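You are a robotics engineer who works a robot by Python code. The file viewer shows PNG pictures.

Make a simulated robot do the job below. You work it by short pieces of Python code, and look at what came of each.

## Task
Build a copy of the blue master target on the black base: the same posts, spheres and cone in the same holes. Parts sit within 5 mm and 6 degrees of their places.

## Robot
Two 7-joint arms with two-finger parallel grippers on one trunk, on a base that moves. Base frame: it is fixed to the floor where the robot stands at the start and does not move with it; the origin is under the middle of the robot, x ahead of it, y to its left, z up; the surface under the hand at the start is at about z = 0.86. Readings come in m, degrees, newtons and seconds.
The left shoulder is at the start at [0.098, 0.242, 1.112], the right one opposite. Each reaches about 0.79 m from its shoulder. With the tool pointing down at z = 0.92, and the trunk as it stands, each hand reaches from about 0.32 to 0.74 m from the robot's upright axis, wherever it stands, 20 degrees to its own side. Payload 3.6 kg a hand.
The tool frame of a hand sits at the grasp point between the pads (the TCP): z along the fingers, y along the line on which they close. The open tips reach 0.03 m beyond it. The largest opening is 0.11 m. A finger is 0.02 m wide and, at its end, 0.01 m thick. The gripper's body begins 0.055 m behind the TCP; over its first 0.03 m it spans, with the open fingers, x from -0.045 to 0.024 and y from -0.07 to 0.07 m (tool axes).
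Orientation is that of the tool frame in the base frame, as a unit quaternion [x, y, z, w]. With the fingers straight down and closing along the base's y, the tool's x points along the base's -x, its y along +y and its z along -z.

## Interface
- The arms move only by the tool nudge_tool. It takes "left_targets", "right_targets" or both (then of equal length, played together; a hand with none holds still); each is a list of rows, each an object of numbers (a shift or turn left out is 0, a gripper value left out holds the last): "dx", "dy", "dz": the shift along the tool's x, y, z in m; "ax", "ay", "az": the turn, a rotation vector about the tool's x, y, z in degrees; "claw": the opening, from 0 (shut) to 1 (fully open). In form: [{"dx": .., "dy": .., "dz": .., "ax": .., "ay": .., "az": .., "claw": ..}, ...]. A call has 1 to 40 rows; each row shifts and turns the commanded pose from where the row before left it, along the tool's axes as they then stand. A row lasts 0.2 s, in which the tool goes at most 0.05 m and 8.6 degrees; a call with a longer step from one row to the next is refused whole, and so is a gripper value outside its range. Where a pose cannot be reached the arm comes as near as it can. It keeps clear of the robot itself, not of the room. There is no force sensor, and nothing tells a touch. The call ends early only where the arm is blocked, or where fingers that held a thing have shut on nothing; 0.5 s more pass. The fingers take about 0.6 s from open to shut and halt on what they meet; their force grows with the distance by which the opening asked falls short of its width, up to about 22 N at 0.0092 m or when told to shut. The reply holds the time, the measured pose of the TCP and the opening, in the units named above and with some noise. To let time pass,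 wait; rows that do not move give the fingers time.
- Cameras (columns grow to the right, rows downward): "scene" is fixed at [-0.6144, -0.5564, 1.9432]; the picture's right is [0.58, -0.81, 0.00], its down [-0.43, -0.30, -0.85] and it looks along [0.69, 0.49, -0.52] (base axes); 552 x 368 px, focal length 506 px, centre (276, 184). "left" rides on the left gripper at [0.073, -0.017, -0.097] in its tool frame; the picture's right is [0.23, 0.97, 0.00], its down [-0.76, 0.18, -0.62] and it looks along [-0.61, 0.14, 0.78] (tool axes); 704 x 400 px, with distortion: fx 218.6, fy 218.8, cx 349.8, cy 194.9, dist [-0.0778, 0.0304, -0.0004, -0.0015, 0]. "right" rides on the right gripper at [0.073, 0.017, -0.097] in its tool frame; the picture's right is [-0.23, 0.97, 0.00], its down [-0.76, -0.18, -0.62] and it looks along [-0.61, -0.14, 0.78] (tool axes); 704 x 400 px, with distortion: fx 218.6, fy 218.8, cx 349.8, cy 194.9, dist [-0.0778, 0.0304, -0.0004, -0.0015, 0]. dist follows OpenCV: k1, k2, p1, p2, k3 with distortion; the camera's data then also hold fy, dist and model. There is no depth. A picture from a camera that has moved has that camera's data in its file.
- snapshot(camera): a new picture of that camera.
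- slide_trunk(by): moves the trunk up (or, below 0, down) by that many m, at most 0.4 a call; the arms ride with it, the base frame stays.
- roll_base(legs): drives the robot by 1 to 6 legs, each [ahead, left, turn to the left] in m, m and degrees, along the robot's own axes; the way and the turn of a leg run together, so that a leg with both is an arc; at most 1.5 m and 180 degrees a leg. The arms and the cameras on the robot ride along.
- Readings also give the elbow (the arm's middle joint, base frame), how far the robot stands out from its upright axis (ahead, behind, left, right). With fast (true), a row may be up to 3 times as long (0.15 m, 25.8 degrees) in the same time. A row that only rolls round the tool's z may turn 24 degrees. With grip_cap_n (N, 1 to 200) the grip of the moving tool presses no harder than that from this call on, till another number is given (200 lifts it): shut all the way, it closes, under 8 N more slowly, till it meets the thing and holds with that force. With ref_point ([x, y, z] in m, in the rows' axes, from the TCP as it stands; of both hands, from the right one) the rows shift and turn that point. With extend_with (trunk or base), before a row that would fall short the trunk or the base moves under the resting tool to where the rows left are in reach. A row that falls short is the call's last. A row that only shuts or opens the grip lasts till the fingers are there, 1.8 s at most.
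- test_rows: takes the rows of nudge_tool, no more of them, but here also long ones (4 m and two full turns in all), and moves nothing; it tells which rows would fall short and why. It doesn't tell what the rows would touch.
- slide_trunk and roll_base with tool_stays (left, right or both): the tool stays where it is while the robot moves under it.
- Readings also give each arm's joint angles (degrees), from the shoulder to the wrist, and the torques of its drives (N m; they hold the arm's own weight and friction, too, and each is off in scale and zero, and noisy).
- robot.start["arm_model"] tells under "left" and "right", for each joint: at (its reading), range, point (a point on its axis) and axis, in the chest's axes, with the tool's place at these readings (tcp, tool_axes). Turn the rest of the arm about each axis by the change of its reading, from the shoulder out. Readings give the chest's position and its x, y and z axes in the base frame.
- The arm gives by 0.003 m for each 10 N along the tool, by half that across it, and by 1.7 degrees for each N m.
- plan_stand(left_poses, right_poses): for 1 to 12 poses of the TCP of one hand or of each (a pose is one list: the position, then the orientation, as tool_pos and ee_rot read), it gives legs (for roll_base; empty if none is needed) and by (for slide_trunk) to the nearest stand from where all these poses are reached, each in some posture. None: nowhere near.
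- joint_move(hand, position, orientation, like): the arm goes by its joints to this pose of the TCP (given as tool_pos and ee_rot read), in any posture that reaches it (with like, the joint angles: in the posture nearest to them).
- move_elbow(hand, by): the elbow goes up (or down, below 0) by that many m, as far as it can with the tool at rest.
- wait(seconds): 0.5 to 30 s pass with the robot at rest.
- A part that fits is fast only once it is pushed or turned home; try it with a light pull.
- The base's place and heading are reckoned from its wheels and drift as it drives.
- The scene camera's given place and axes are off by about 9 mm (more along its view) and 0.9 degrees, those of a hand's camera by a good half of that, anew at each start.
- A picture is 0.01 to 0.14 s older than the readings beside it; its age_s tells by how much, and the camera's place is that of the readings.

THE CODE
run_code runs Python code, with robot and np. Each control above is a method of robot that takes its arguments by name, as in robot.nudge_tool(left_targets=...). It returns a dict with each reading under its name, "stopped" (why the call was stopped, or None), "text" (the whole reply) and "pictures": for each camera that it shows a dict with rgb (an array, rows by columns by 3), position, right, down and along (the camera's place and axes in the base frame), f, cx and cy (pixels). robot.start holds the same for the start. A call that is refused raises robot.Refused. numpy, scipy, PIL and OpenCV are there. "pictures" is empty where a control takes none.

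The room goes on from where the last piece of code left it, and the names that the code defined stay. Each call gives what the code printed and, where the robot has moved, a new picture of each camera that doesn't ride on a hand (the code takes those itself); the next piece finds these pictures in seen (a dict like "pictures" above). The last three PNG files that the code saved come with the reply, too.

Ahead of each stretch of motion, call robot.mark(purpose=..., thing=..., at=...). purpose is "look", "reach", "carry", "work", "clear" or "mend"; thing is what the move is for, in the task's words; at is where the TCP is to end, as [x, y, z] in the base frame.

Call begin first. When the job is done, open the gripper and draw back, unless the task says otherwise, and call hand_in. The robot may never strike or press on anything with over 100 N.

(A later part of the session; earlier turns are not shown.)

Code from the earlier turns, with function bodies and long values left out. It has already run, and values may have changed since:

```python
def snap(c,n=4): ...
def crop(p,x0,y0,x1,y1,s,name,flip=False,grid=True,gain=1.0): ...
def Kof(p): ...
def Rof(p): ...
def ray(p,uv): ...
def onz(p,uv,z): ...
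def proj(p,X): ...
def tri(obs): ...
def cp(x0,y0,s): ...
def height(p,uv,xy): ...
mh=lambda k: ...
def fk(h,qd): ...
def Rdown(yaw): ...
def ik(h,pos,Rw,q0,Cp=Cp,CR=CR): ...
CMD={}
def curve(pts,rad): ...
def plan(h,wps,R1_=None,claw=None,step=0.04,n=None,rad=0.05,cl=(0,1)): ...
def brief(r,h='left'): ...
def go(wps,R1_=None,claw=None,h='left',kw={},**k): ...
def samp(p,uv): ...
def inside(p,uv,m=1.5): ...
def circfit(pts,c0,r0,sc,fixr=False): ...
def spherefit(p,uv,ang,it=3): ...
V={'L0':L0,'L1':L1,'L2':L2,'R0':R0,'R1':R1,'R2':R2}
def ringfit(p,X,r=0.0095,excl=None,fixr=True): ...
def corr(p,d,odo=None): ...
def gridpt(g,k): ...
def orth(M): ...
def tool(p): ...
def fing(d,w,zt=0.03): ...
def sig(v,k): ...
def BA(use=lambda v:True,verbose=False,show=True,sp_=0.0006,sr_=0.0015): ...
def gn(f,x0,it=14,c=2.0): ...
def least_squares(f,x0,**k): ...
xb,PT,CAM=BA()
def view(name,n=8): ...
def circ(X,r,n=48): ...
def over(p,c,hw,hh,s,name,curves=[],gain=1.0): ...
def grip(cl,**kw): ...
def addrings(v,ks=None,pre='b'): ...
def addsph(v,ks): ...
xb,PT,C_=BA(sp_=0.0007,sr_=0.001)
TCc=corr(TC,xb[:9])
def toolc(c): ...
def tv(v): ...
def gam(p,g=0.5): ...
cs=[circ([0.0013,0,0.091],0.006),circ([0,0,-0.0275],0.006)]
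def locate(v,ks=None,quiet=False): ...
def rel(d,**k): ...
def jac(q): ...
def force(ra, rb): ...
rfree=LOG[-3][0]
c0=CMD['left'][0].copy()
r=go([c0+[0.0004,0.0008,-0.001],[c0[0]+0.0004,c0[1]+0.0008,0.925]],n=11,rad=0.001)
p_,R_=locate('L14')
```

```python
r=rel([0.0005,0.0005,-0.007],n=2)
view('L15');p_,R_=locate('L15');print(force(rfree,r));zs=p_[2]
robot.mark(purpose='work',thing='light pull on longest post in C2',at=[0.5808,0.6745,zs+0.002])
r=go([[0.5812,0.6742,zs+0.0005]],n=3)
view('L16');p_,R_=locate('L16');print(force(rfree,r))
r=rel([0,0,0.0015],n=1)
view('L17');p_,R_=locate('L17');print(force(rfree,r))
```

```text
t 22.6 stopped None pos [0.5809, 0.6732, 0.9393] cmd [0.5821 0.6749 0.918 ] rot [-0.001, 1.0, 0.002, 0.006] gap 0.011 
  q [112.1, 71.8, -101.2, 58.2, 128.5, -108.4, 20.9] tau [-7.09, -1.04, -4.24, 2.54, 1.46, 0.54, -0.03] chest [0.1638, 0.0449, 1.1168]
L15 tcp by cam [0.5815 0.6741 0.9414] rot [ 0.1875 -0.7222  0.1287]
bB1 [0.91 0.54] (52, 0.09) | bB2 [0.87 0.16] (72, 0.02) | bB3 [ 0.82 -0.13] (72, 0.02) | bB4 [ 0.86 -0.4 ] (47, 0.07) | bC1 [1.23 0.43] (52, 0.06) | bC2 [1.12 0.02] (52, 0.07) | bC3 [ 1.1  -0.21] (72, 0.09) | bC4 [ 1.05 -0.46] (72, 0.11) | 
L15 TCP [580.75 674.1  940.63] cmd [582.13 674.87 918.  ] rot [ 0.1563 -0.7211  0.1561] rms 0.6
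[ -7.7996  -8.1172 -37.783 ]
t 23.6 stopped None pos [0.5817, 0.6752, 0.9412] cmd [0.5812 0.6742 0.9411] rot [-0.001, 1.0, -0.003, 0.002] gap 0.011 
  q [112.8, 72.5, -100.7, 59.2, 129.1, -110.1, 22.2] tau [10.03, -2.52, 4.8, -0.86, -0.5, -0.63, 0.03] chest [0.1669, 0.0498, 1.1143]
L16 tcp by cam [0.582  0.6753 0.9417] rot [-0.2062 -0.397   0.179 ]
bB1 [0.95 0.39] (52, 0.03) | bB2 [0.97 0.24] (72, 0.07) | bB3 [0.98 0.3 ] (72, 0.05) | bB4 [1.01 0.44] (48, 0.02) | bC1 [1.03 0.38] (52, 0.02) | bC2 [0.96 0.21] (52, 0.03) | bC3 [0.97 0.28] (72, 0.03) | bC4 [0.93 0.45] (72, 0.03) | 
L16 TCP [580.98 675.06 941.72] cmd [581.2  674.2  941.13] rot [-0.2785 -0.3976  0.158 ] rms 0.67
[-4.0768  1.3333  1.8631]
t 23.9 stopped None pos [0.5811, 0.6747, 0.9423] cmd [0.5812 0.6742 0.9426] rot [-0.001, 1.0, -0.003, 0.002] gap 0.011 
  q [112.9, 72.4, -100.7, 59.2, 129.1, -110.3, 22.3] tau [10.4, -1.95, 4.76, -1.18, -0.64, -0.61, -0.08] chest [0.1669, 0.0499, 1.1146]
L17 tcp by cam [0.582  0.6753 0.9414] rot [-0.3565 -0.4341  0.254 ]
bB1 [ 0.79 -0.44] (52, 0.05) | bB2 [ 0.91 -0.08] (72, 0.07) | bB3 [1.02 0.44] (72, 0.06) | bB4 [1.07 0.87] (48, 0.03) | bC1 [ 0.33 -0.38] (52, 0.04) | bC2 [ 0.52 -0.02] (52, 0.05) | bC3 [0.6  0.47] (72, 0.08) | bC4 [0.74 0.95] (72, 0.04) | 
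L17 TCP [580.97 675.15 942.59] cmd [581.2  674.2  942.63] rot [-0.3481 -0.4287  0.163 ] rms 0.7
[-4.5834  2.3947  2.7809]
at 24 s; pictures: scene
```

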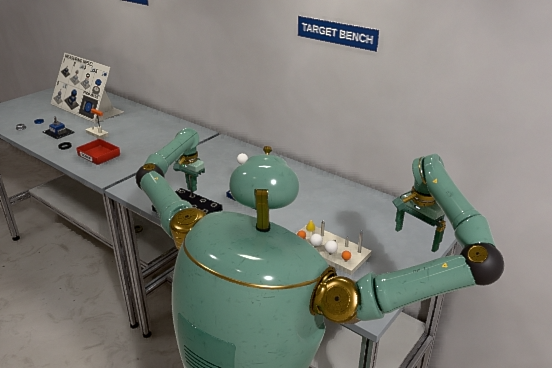

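```python
robot.mark(purpose='work',thing='seat longest post in C2',at=[0.5808,0.675,0.9405])
r=go([[0.5815,0.6742,0.9375]],n=2)
robot.mark(purpose='clear',thing='longest post in C2',at=[0.5815,0.6742,1.05])
r=grip(0.36)
view('L18');p_,R_=locate('L18')
over(gam(tv('L18')),[350,180],50,72,8,'a.png',[]);
robot.mark(purpose='reach',thing='second-longest post',at=[0.6498,-0.0235,0.93])
r=go([[0.5815,0.6742,1.065],[0.6498,-0.0235,1.035],[0.6498,-0.0235,1.0]],step=0.045,rad=0.035)
c=view('L19');addsph('L19',['o1','o2','w1','w2'])
f19=over(c,[0.6498,-0.0235,0.92],60,45,10,'b.png',[circ(PT['p1b'],0.0067),circ([0.6498,-0.0233,0.9545],0.006),circ(PT['p2b'],0.0067)]);
crop(snap('scene',6),150,130,310,240,6,'c.png');
```

```text
t 24.6 stopped None pos [0.5811, 0.6751, 0.9395] cmd [0.5815 0.6742 0.9375] rot [-0.001, 1.0, -0.001, 0.003] gap 0.011 
  q [112.4, 72.4, -100.6, 59.2, 128.8, -109.6, 22.0] tau [7.5, -2.52, 3.66, -0.8, -0.16, -0.57, 0.0] chest [0.1673, 0.0485, 1.1164]
t 25.2 stopped None pos [0.5809, 0.6756, 0.9395] cmd [0.5815 0.6742 0.9375] rot [-0.002, 1.0, 0.003, 0.002] gap 0.0395 
  q [112.5, 72.3, -100.7, 59.3, 128.3, -109.7, 22.2] tau [8.79, -2.97, 3.66, -0.87, 0.09, -0.12, -0.01] chest [0.167, 0.0485, 1.1163]
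L18 tcp by cam [0.5806 0.6758 0.9408] rot [ 0.493  -0.3118  0.245 ]
bB1 [-0.01  0.61] (52, 0.04) | bB2 [0.02 0.43] (72, 0.07) | bB3 [0.05 0.47] (72, 0.06) | bB4 [0.11 0.58] (48, 0.03) | bC1 [0.09 0.63] (52, 0.03) | bC2 [0.07 0.41] (55, 0.05) | bC3 [0.08 0.45] (72, 0.03) | bC4 [0.07 0.58] (72, 0.02) | 
L18 TCP [580.57 675.34 940.72] cmd [581.5 674.2 937.5] rot [ 0.4124 -0.3094  0.2005] rms 0.75
a.png origin 300 108 s 8
t 29.8 stopped None pos [0.6495, -0.022, 1.0002] cmd [ 0.6498 -0.0235  1.    ] rot [-0.002, 1.0, 0.001, -0.002] gap 0.0395 
  q [118.2, -9.3, -101.6, 52.2, 145.2, -107.7, 94.1] tau [15.45, 1.49, 4.53, -2.61, -0.03, 0.13, -0.04] chest [0.1676, 0.0486, 1.1161]
L19 tcp by cam [ 0.6501 -0.0209  1.0002] rot [0.0645 0.0943 0.3006]
o1 [2.5493 0.7222] 90 | o2 [2.7443 0.2344] 85 | w1 [2.033  0.6071] 60 | w2 [3.825  0.5059] 60 | 
b.png origin 286 86 s 10
at 30 s; pictures: scene, a.png, b.png, c.png
```

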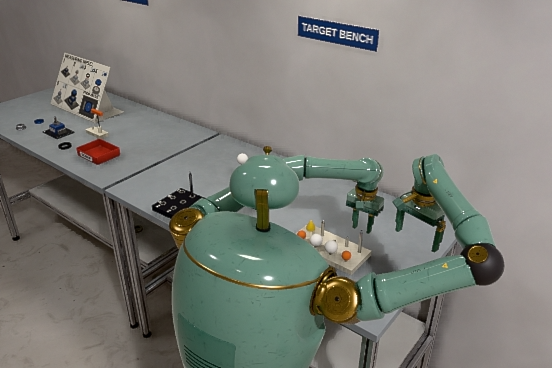

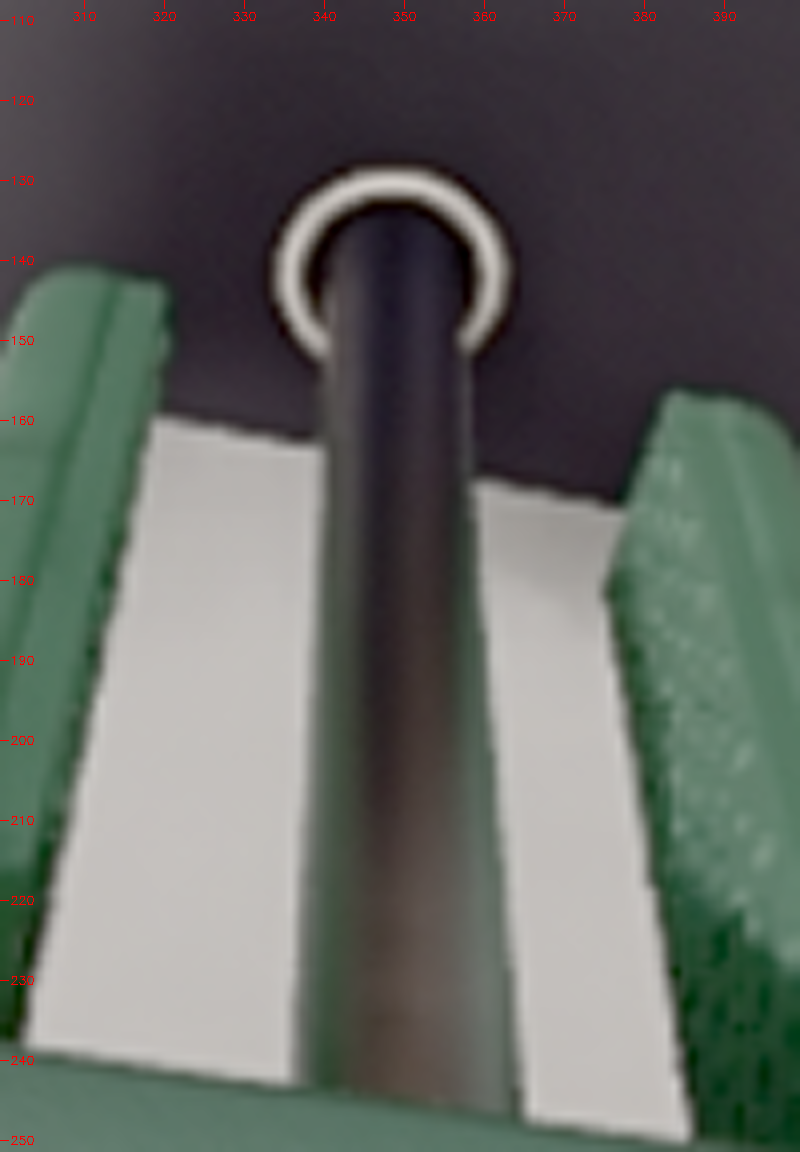

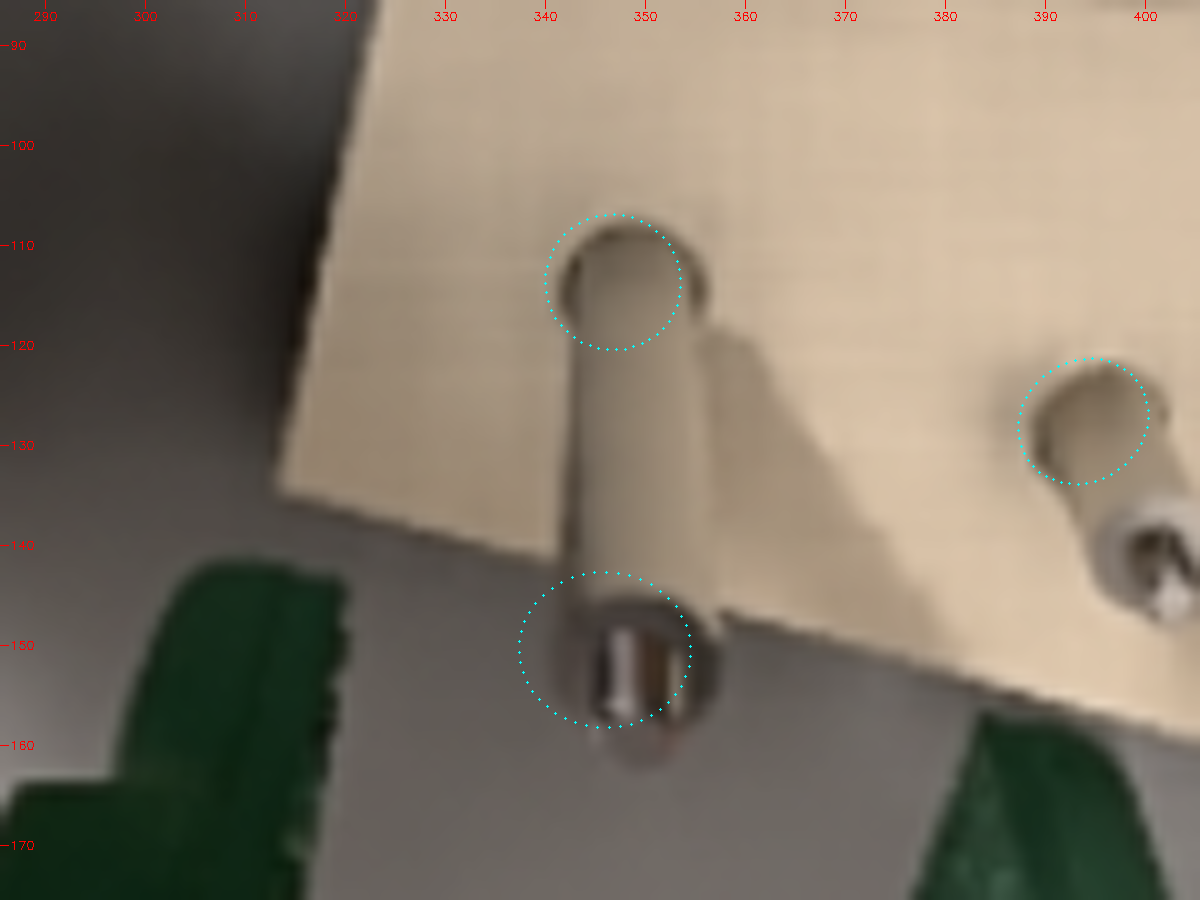

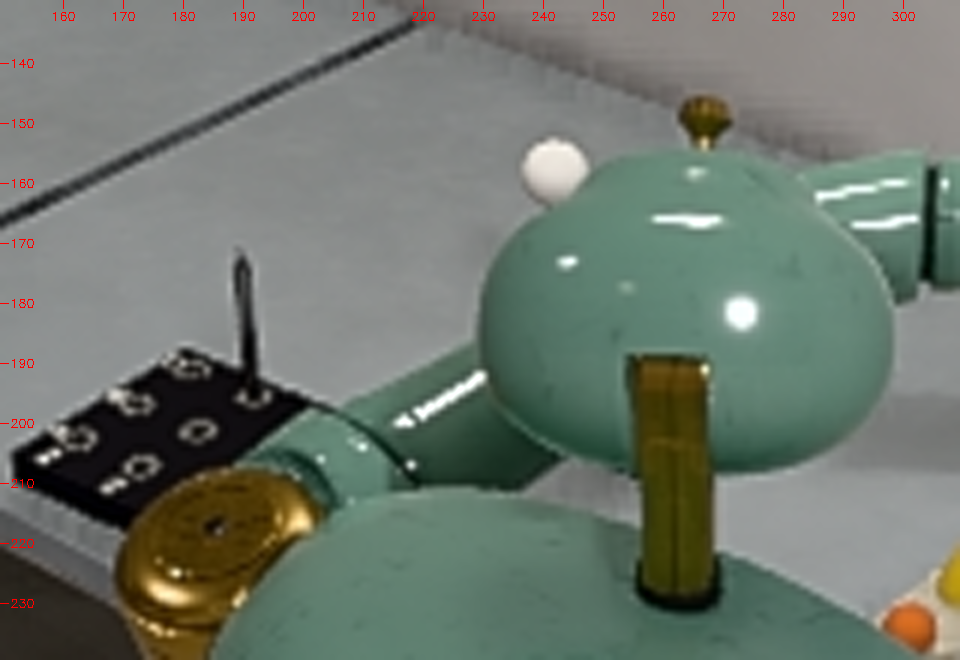

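```python
b=onz(TCc,f19(632,288),0.1247)[0];s_=onz(TCc,f19(637,670),0.0457)[0];print(b,s_)
m=(b+s_)/2
r=rel([-m[0],m[1],0.930-1.0],step=0.025)
view('L20');f20=over(gam(tv('L20'),0.7),[350,180],50,72,8,'a.png',[circ([0,0,0.0545],0.0067),circ([0,0,-0.0245],0.006)])
r=grip(0.0)
view('L21');f21=over(gam(tv('L21'),0.7),[350,180],50,72,8,'b.png',[circ([0,0,0.0545],0.0067),circ([0,0,-0.0245],0.006)])
```

```text
[ 0.0001 -0.0006  0.1247] [-0.0006  0.      0.0457]
t 31.3 stopped None pos [0.6499, -0.0229, 0.93] cmd [ 0.6501 -0.0238  0.93  ] rot [-0.002, 1.0, 0.0, -0.002] gap 0.0395 
  q [110.9, -8.8, -103.5, 54.5, 136.1, -99.8, 92.2] tau [15.59, -0.05, 4.55, -2.61, 0.02, 0.1, -0.01] chest [0.1675, 0.0486, 1.1161]
L20 tcp by cam [ 0.6494 -0.0223  0.9299] rot [ 0.038  -0.1016  0.1408]
a.png origin 300 108 s 8
t 31.8 stopped None pos [0.6497, -0.0229, 0.9306] cmd [ 0.6501 -0.0238  0.93  ] rot [-0.001, 1.0, 0.0, -0.002] gap 0.0116 
  q [111.0, -8.7, -103.5, 54.8, 136.2, -99.7, 92.4] tau [15.93, 0.56, 4.56, -2.57, 0.11, -0.01, -0.03] chest [0.1676, 0.0486, 1.1161]
L21 tcp by cam [ 0.65   -0.0223  0.9304] rot [0.0724 0.2021 0.1197]
b.png origin 300 108 s 8
at 32 s; pictures: scene, a.png, b.png
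```

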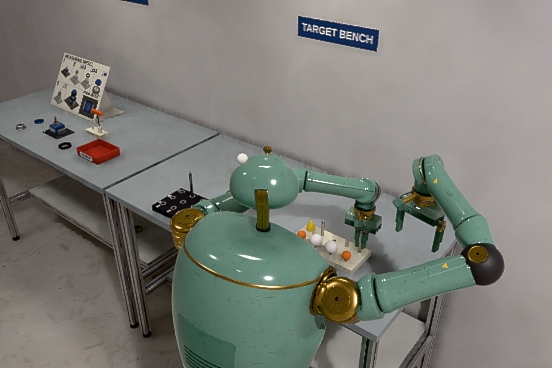

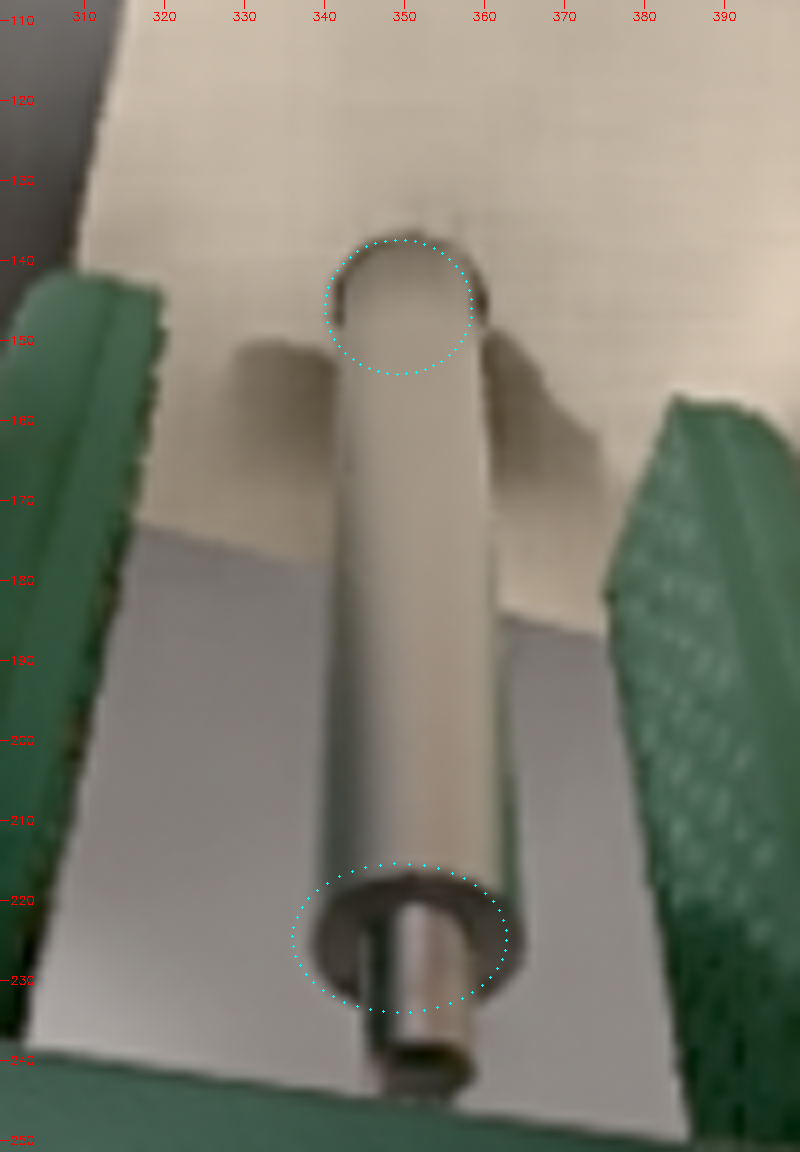

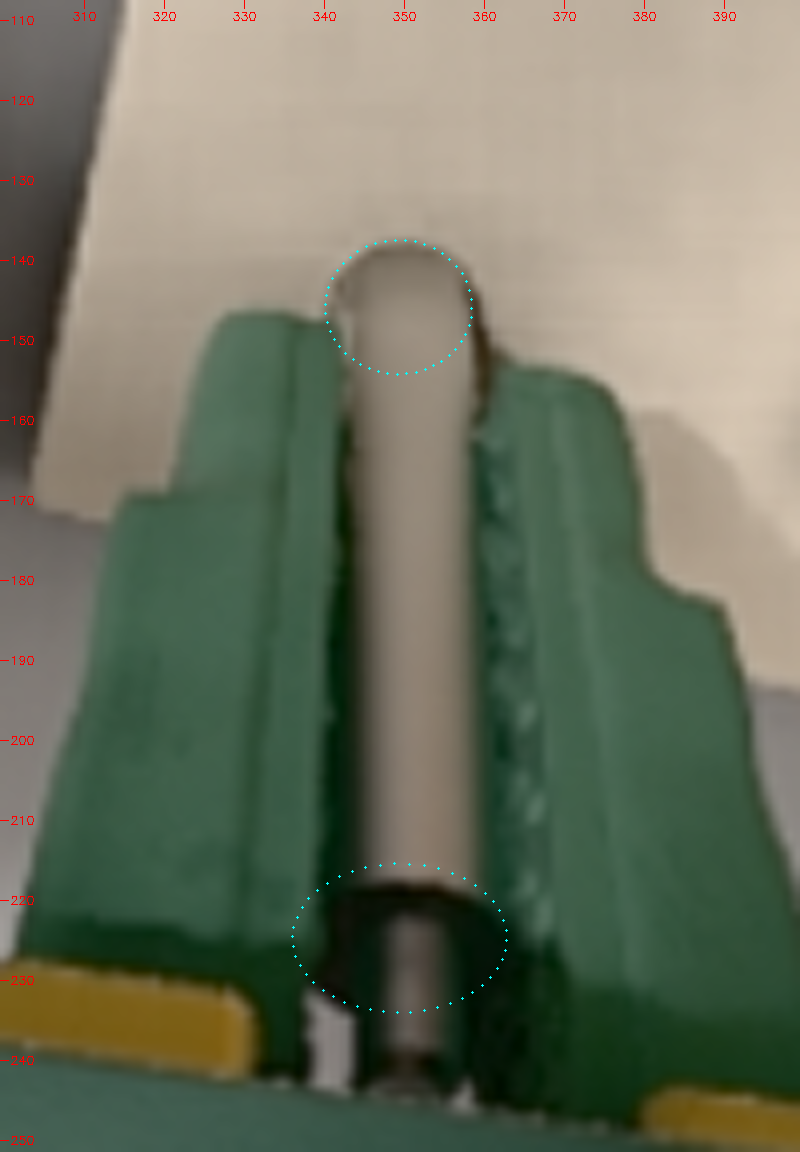

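```python
t=PT['bB4'];print(t)
robot.mark(purpose='carry',thing='second-longest post to hole B4',at=[t[0],t[1],0.933])
c0=CMD['left'][0];x,y=t[0]+0.0003,t[1]-0.0015
r=go([[c0[0],c0[1],1.035],[x,y,1.02],[x,y,0.9565]],step=0.045,rad=0.04)
view('L22');p_,R_=locate('L22');print('hole in tool',R_.T@(t-p_));rfree=r
over(gam(tv('L22')),[350,135],25,25,20,'a.png',[circ([-0.0002,0.0003,0.0695],0.006)]);crop(V['L22'],0,0,704,400,2,'b.png',grid=False);
```

```text
[0.5277 0.5627 0.8823]
t 36.1 stopped None pos [0.5271, 0.5612, 0.9568] cmd [0.528  0.5612 0.9565] rot [-0.001, 1.0, 0.0, -0.002] gap 0.0116 
  q [120.4, 84.6, -103.2, 97.8, 130.9, -115.9, 51.9] tau [8.78, -3.79, 6.44, 0.05, 0.23, -0.11, 0.0] chest [0.1661, 0.0496, 1.1166]
L22 tcp by cam [0.5291 0.5625 0.9563] rot [0.053  0.0817 0.2646]
bA1 [0.8  0.11] (52, 0.02) | bA2 [0.86 0.  ] (72, 0.03) | bA3 [0.93 0.07] (72, 0.04) | bA4 [0.98 0.17] (72, 0.03) | bB1 [0.94 0.13] (52, 0.02) | bB2 [ 0.97 -0.  ] (72, 0.02) | bB3 [1.01 0.04] (72, 0.02) | bB4 [1.04 0.18] (56, 0.02) | bC1 [0.83 0.06] (52, 0.03) | bC2 [0.94 0.02] (57, 0.06) | bC3 [0.89 0.01] (38, 0.02) | 
L22 TCP [528.14 562.45 956.35] cmd [527.96 561.18 956.5 ] rot [0.0544 0.0694 0.2396] rms 0.69
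hole in tool [0.0004 0.0002 0.074 ]
a.png origin 325 110 s 20
at 36 s; pictures: scene, a.png, b.png
```

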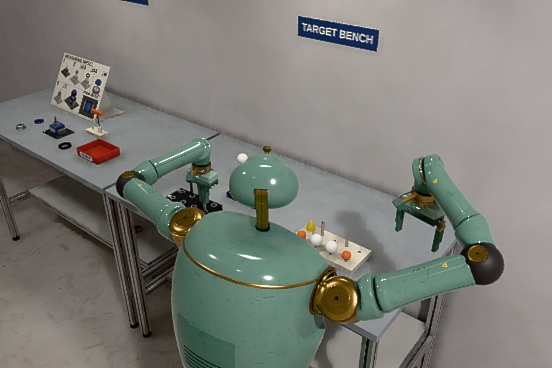

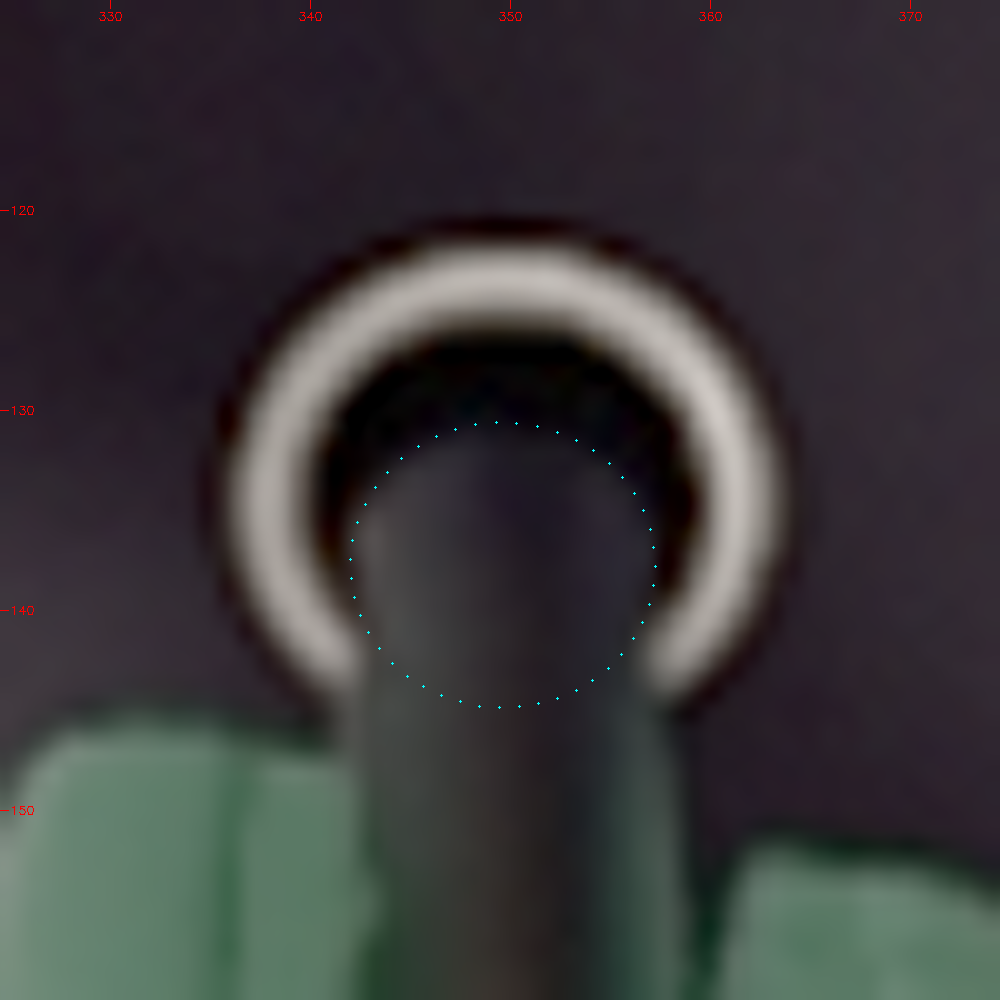

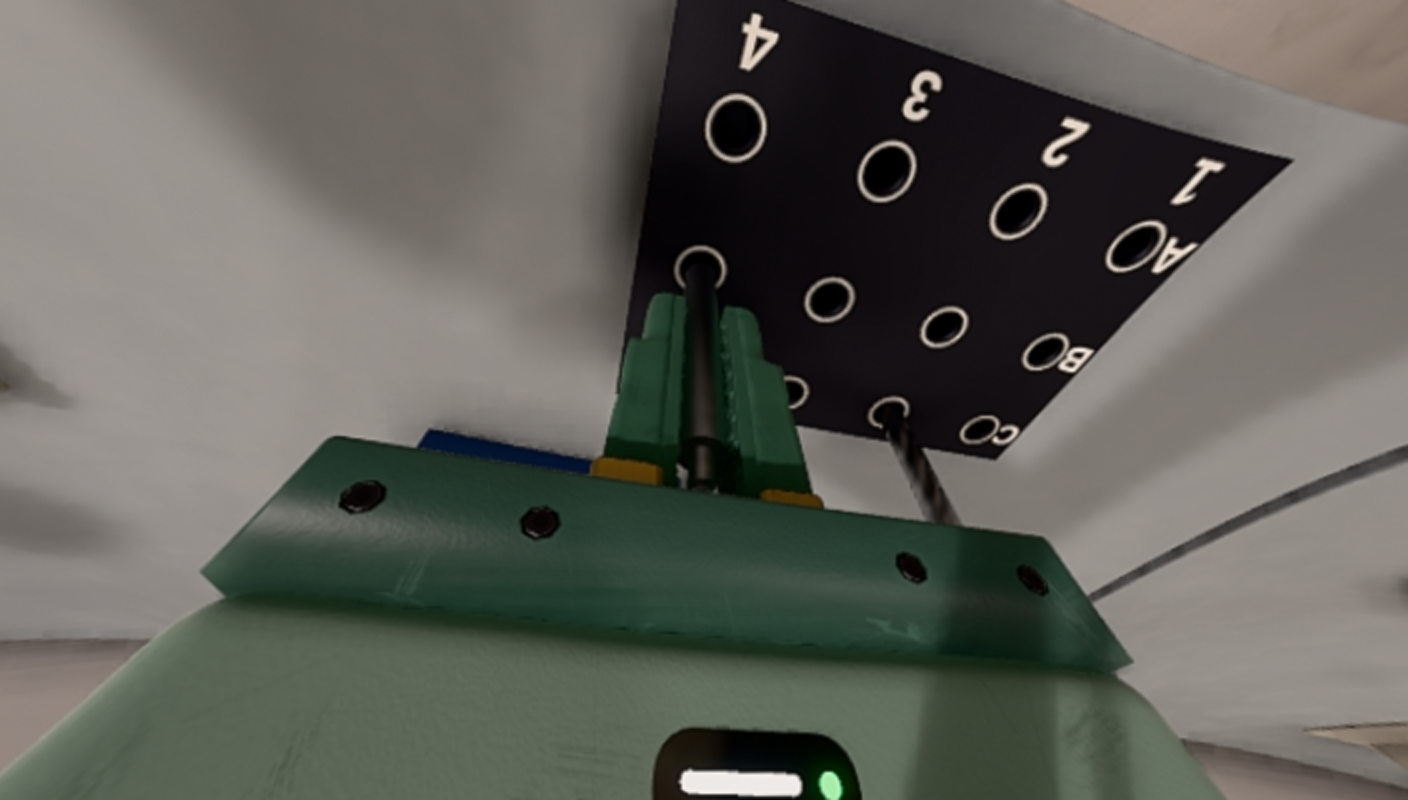

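```python
def insert(dxy,z,n=7,dz=0.002):
    c0=CMD['left'][0].copy();a=c0+[dxy[0],dxy[1],-dz]
    return go([a,[a[0],a[1],z]],n=n,rad=0.0005)
robot.mark(purpose='work',thing='press second-longest post home in B4',at=[t[0],t[1],0.9325])
r=insert([-0.0007,0],0.927)
view('L23');p_,R_=locate('L23');print('hole in tool',R_.T@(t-p_),force(rfree,r))
over(gam(tv('L23'),0.6),[350,180],50,72,8,'b.png',[circ([0,0,-0.0245],0.006)]);
```

```text
t 37.7 stopped None pos [0.5275, 0.5627, 0.9321] cmd [0.5273 0.5612 0.927 ] rot [-0.001, 1.0, 0.003, 0.001] gap 0.0116 
  q [116.9, 85.1, -103.9, 98.5, 126.5, -109.7, 48.7] tau [4.67, -2.8, 3.77, 0.03, 0.71, -0.22, -0.03] chest [0.1669, 0.0496, 1.1172]
L23 tcp by cam [0.527  0.5622 0.9315] rot [ 0.1992 -0.228   0.1105]
bA1 [ 0.02 -0.15] (52, 0.03) | bA2 [-0.03 -0.14] (72, 0.02) | bA3 [-0.05  0.03] (72, 0.02) | bA4 [-0.09  0.22] (72, 0.03) | bB1 [ 0.1  -0.21] (52, 0.07) | bB2 [ 0.01 -0.21] (72, 0.03) | bB3 [-0.02 -0.05] (72, 0.02) | bB4 [-0.05  0.15] (41, 0.02) | bC1 [-0.   -0.19] (52, 0.04) | bC2 [-0.1  -0.27] (57, 0.03) | bC3 [-0.14 -0.16] (36, 0.02) | 
L23 TCP [527.04 562.12 931.64] cmd [527.26 561.18 927.  ] rot [ 0.2112 -0.231   0.1599] rms 0.82
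hole in tool [-0.0004  0.0004  0.0493] [-1.6035 -0.3485 -9.4507]
b.png origin 300 108 s 8
at 38 s; pictures: scene, b.png
```

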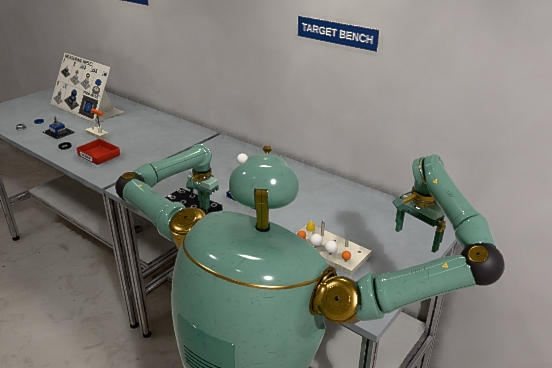

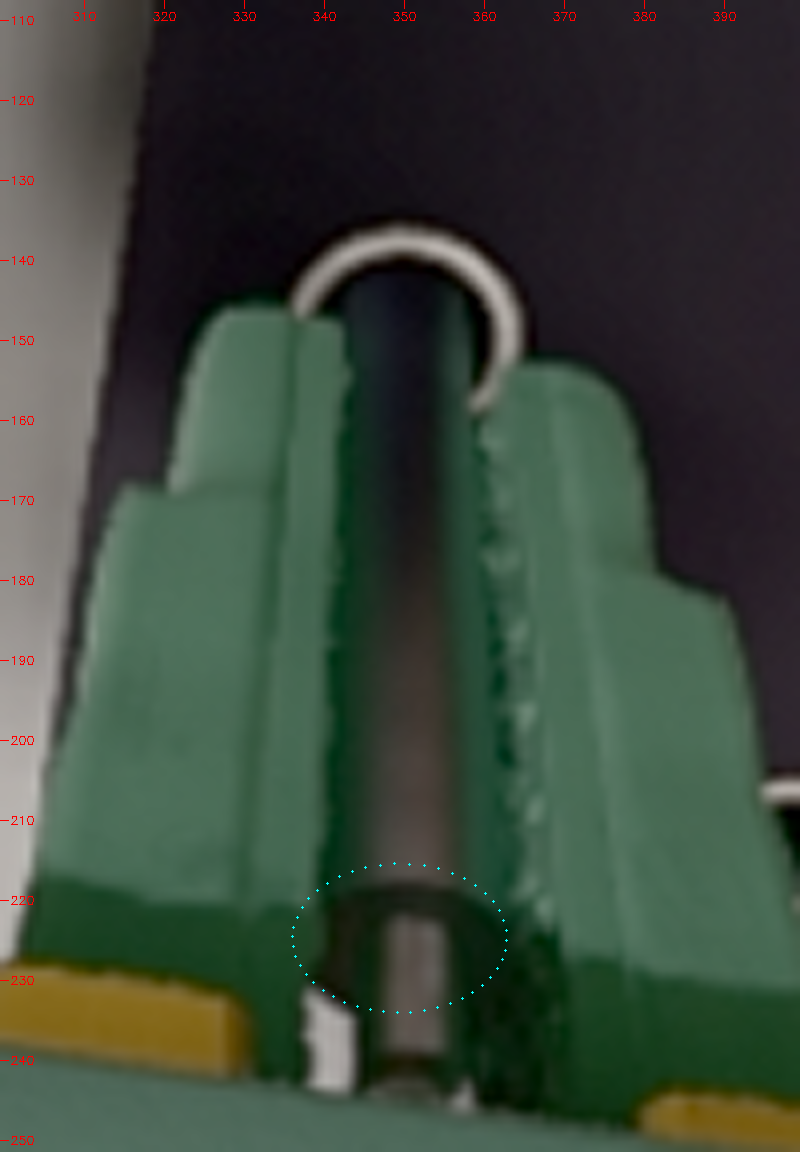

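```python
def release(cl,up=0.003):
    r=robot.nudge_tool(left_targets=[{'dz':-up},{'claw':cl}]);CMD['left'][0]=CMD['left'][0]-CMD['left'][1][:,2]*up;CMD['left'][2]=cl;brief(r);return r
robot.mark(purpose='clear',thing='second-longest post in B4',at=[t[0],t[1],1.02])
release(0.28)
view('L24');locate('L24');over(gam(tv('L24'),0.6),[350,180],50,72,8,'a.png',[]);
robot.mark(purpose='reach',thing='third-longest post',at=[0.6585,0.127,0.925])
c0=CMD['left'][0];x,y=0.6586,0.1263
r=go([[c0[0],c0[1],1.04],[x,y,1.015],[x,y,0.925]],step=0.045,rad=0.035)
view('L25');f25=over(gam(tv('L25'),0.7),[350,180],70,60,8,'b.png',[circ([0,0,0.0495],0.0067),circ([0,0,-0.0048],0.006)])
```

```text
t 38.3 stopped None pos [0.5261, 0.5611, 0.9297] cmd [0.5273 0.5612 0.93  ] rot [-0.001, 1.0, 0.003, 0.001] gap 0.0305 
  q [116.8, 85.2, -104.0, 98.8, 126.4, -109.6, 48.8] tau [7.94, -3.39, 6.08, -0.73, 0.22, -0.07, -0.01] chest [0.1674, 0.0501, 1.1169]
L24 tcp by cam [0.5271 0.5614 0.9297] rot [ 0.1523 -0.0519  0.0452]
bA1 [ 0.7 -0.4] (52, 0.04) | bA2 [ 0.62 -0.37] (72, 0.02) | bA3 [ 0.54 -0.18] (72, 0.02) | bA4 [ 0.46 -0.01] (72, 0.03) | bB1 [ 0.71 -0.63] (52, 0.05) | bB2 [ 0.63 -0.56] (72, 0.03) | bB3 [ 0.53 -0.36] (72, 0.03) | bB4 [ 0.44 -0.14] (53, 0.02) | bC1 [ 0.43 -0.85] (52, 0.07) | bC2 [ 0.43 -0.72] (57, 0.03) | bC4 [ 0.18 -0.28] (44, 0.05) | 
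L24 TCP [526.57 561.57 930.02] cmd [527.26 561.18 930.  ] rot [ 0.1695 -0.0947  0.1432] rms 0.93
a.png origin 300 108 s 8
t 42.3 stopped None pos [0.6564, 0.1251, 0.9273] cmd [0.6586 0.1263 0.925 ] rot [-0.001, 1.0, 0.003, 0.001] gap 0.0305 
  q [111.2, 17.7, -102.3, 79.7, 130.0, -98.8, 90.7] tau [15.35, 0.01, 5.54, -2.07, -0.03, 0.13, -0.03] chest [0.168, 0.05, 1.1153]
L25 tcp by cam [0.6562 0.1257 0.9262] rot [ 0.2758 -0.0752  0.1982]
b.png origin 280 120 s 8
at 42 s; pictures: scene, a.png, b.png
```

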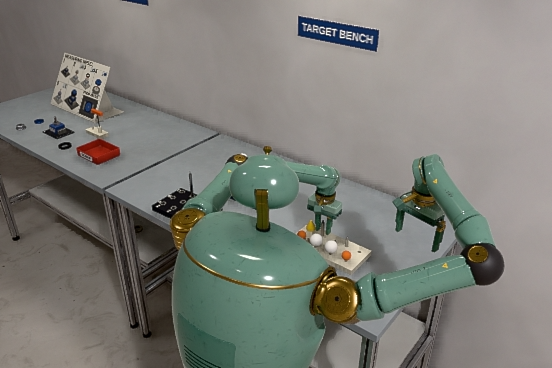

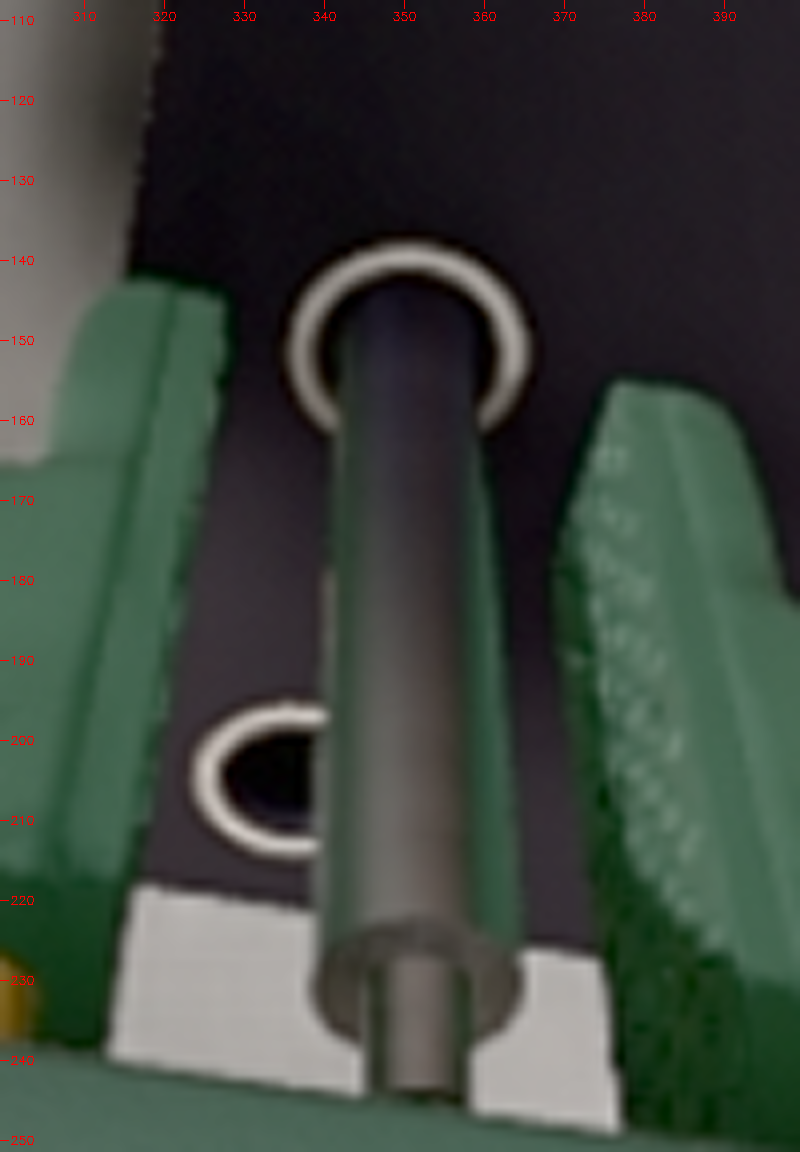

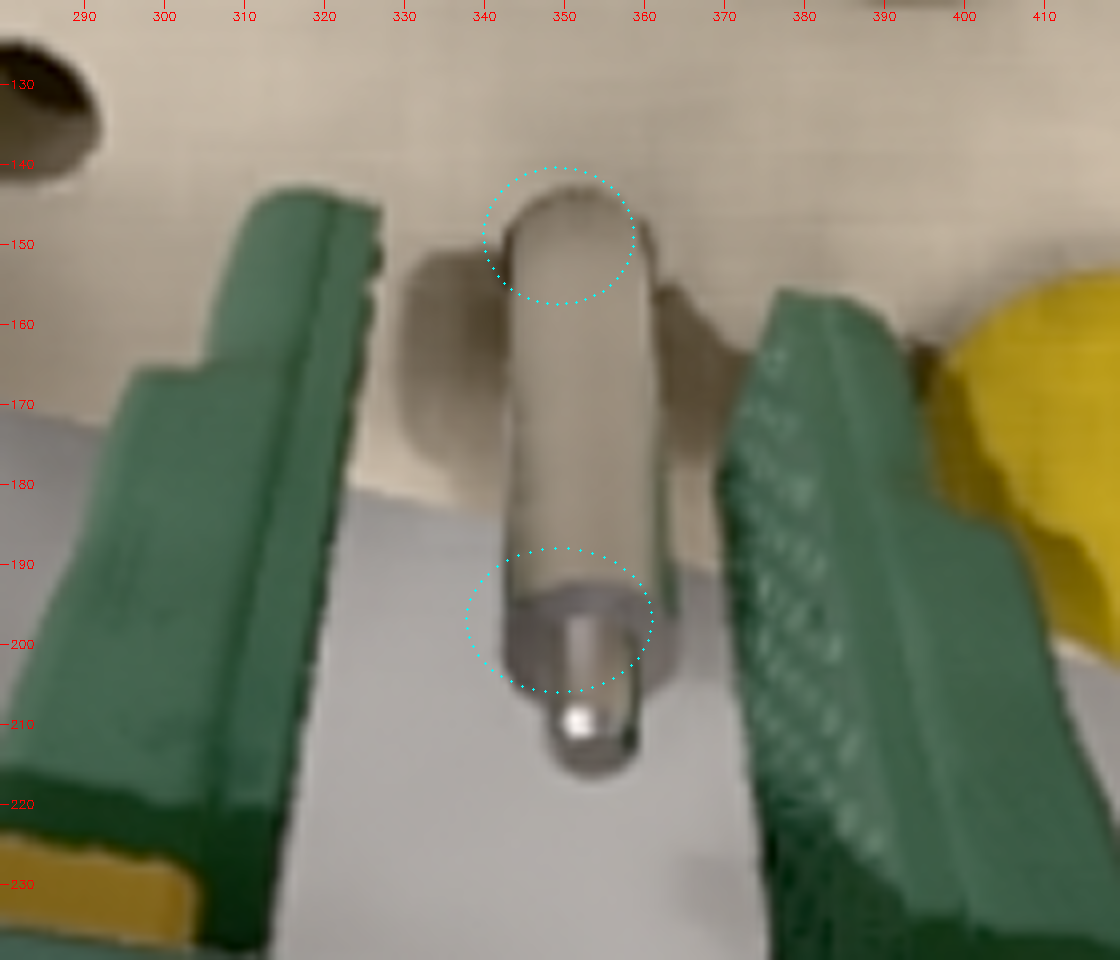

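```python
print(onz(TCc,f25(580,254),0.051),onz(TCc,f25(591,644),-0.003))
r=grip(0.0)
view('L26');f26=over(gam(tv('L26'),0.7),[350,180],70,60,8,'b.png',[circ([-0.0025,0.0005,0.051],0.0067),circ([-0.0033,0.0005,-0.003],0.006)])
t=PT['bB1'];print(t);Rn=Rdown(-20)
robot.mark(purpose='carry',thing='third-longest post to hole B1',at=[t[0],t[1],0.929])
c0=CMD['left'][0];x,y,_=t-Rn@np.array([-0.0023,0.0003,0])+[0.0005,-0.0012,0]
wps=[[c0[0],c0[1],1.03],[x,y,1.06],[x,y,0.9545]]
print(robot.test_rows(left_targets=plan('left',wps,Rn,step=0.045,rad=0.04)[0])['text'])
r=go(wps,Rn,step=0.045,rad=0.04)
view('L27');p_,R_=locate('L27');print('hole in tool',R_.T@(t-p_));rfree=r
over(gam(tv('L27')),[350,138],25,25,20,'a.png',[circ([-0.0023,0.0003,0.067],0.006)]);crop(V['L27'],0,0,704,400,2,'c.png',grid=False);
```

```text
[[-0.0019  0.0024  0.051 ]] [[-0.0028  0.0028 -0.003 ]]
t 42.8 stopped None pos [0.6561, 0.1273, 0.9256] cmd [0.6586 0.1263 0.925 ] rot [-0.001, 1.0, 0.003, 0.001] gap 0.0112 
  q [111.2, 17.8, -102.3, 79.7, 129.9, -98.9, 90.7] tau [16.53, -0.97, 5.94, -0.64, 0.57, 0.58, 0.03] chest [0.1681, 0.0502, 1.1153]
L26 tcp by cam [0.6571 0.127  0.9254] rot [ 0.3796 -0.0861  0.1925]
b.png origin 280 120 s 8
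[0.5281 0.7313 0.8823]
every row is in reach
t 48.0 stopped None pos [0.5263, 0.7323, 0.9557] cmd [0.5264 0.7306 0.9545] rot [0.176, 0.984, 0.002, 0.0] gap 0.0111 
  q [107.1, 79.1, -88.3, 56.0, 126.5, -117.3, -4.2] tau [8.79, -2.28, 4.79, 0.26, 0.0, -0.06, 0.02] chest [0.1679, 0.0503, 1.1153]
L27 tcp by cam [0.5261 0.7338 0.9545] rot [  0.219   -0.1304 -20.1348]
bA1 [ 1.25 -0.34] (52, 0.03) | bA2 [ 1.34 -0.27] (72, 0.02) | bA3 [ 1.43 -0.05] (72, 0.03) | bA4 [1.49 0.15] (72, 0.03) | bB1 [ 1.3  -0.27] (33, 0.03) | bB2 [ 1.32 -0.23] (72, 0.03) | bB3 [ 1.43 -0.03] (72, 0.03) | bB4 [1.51 0.23] (57, 0.02) | bC2 [ 1.19 -0.2 ] (58, 0.02) | bC3 [1.23 0.05] (72, 0.06) | bC4 [1.32 0.28] (72, 0.05) | 
L27 TCP [524.76 734.23 954.7 ] cmd [526.35 730.63 954.5 ] rot [  0.137   -0.1287 -20.2228] rms 0.79
hole in tool [-0.004  -0.0018  0.0724]
a.png origin 325 113 s 20
at 48 s; pictures: scene, b.png, a.png, c.png
```

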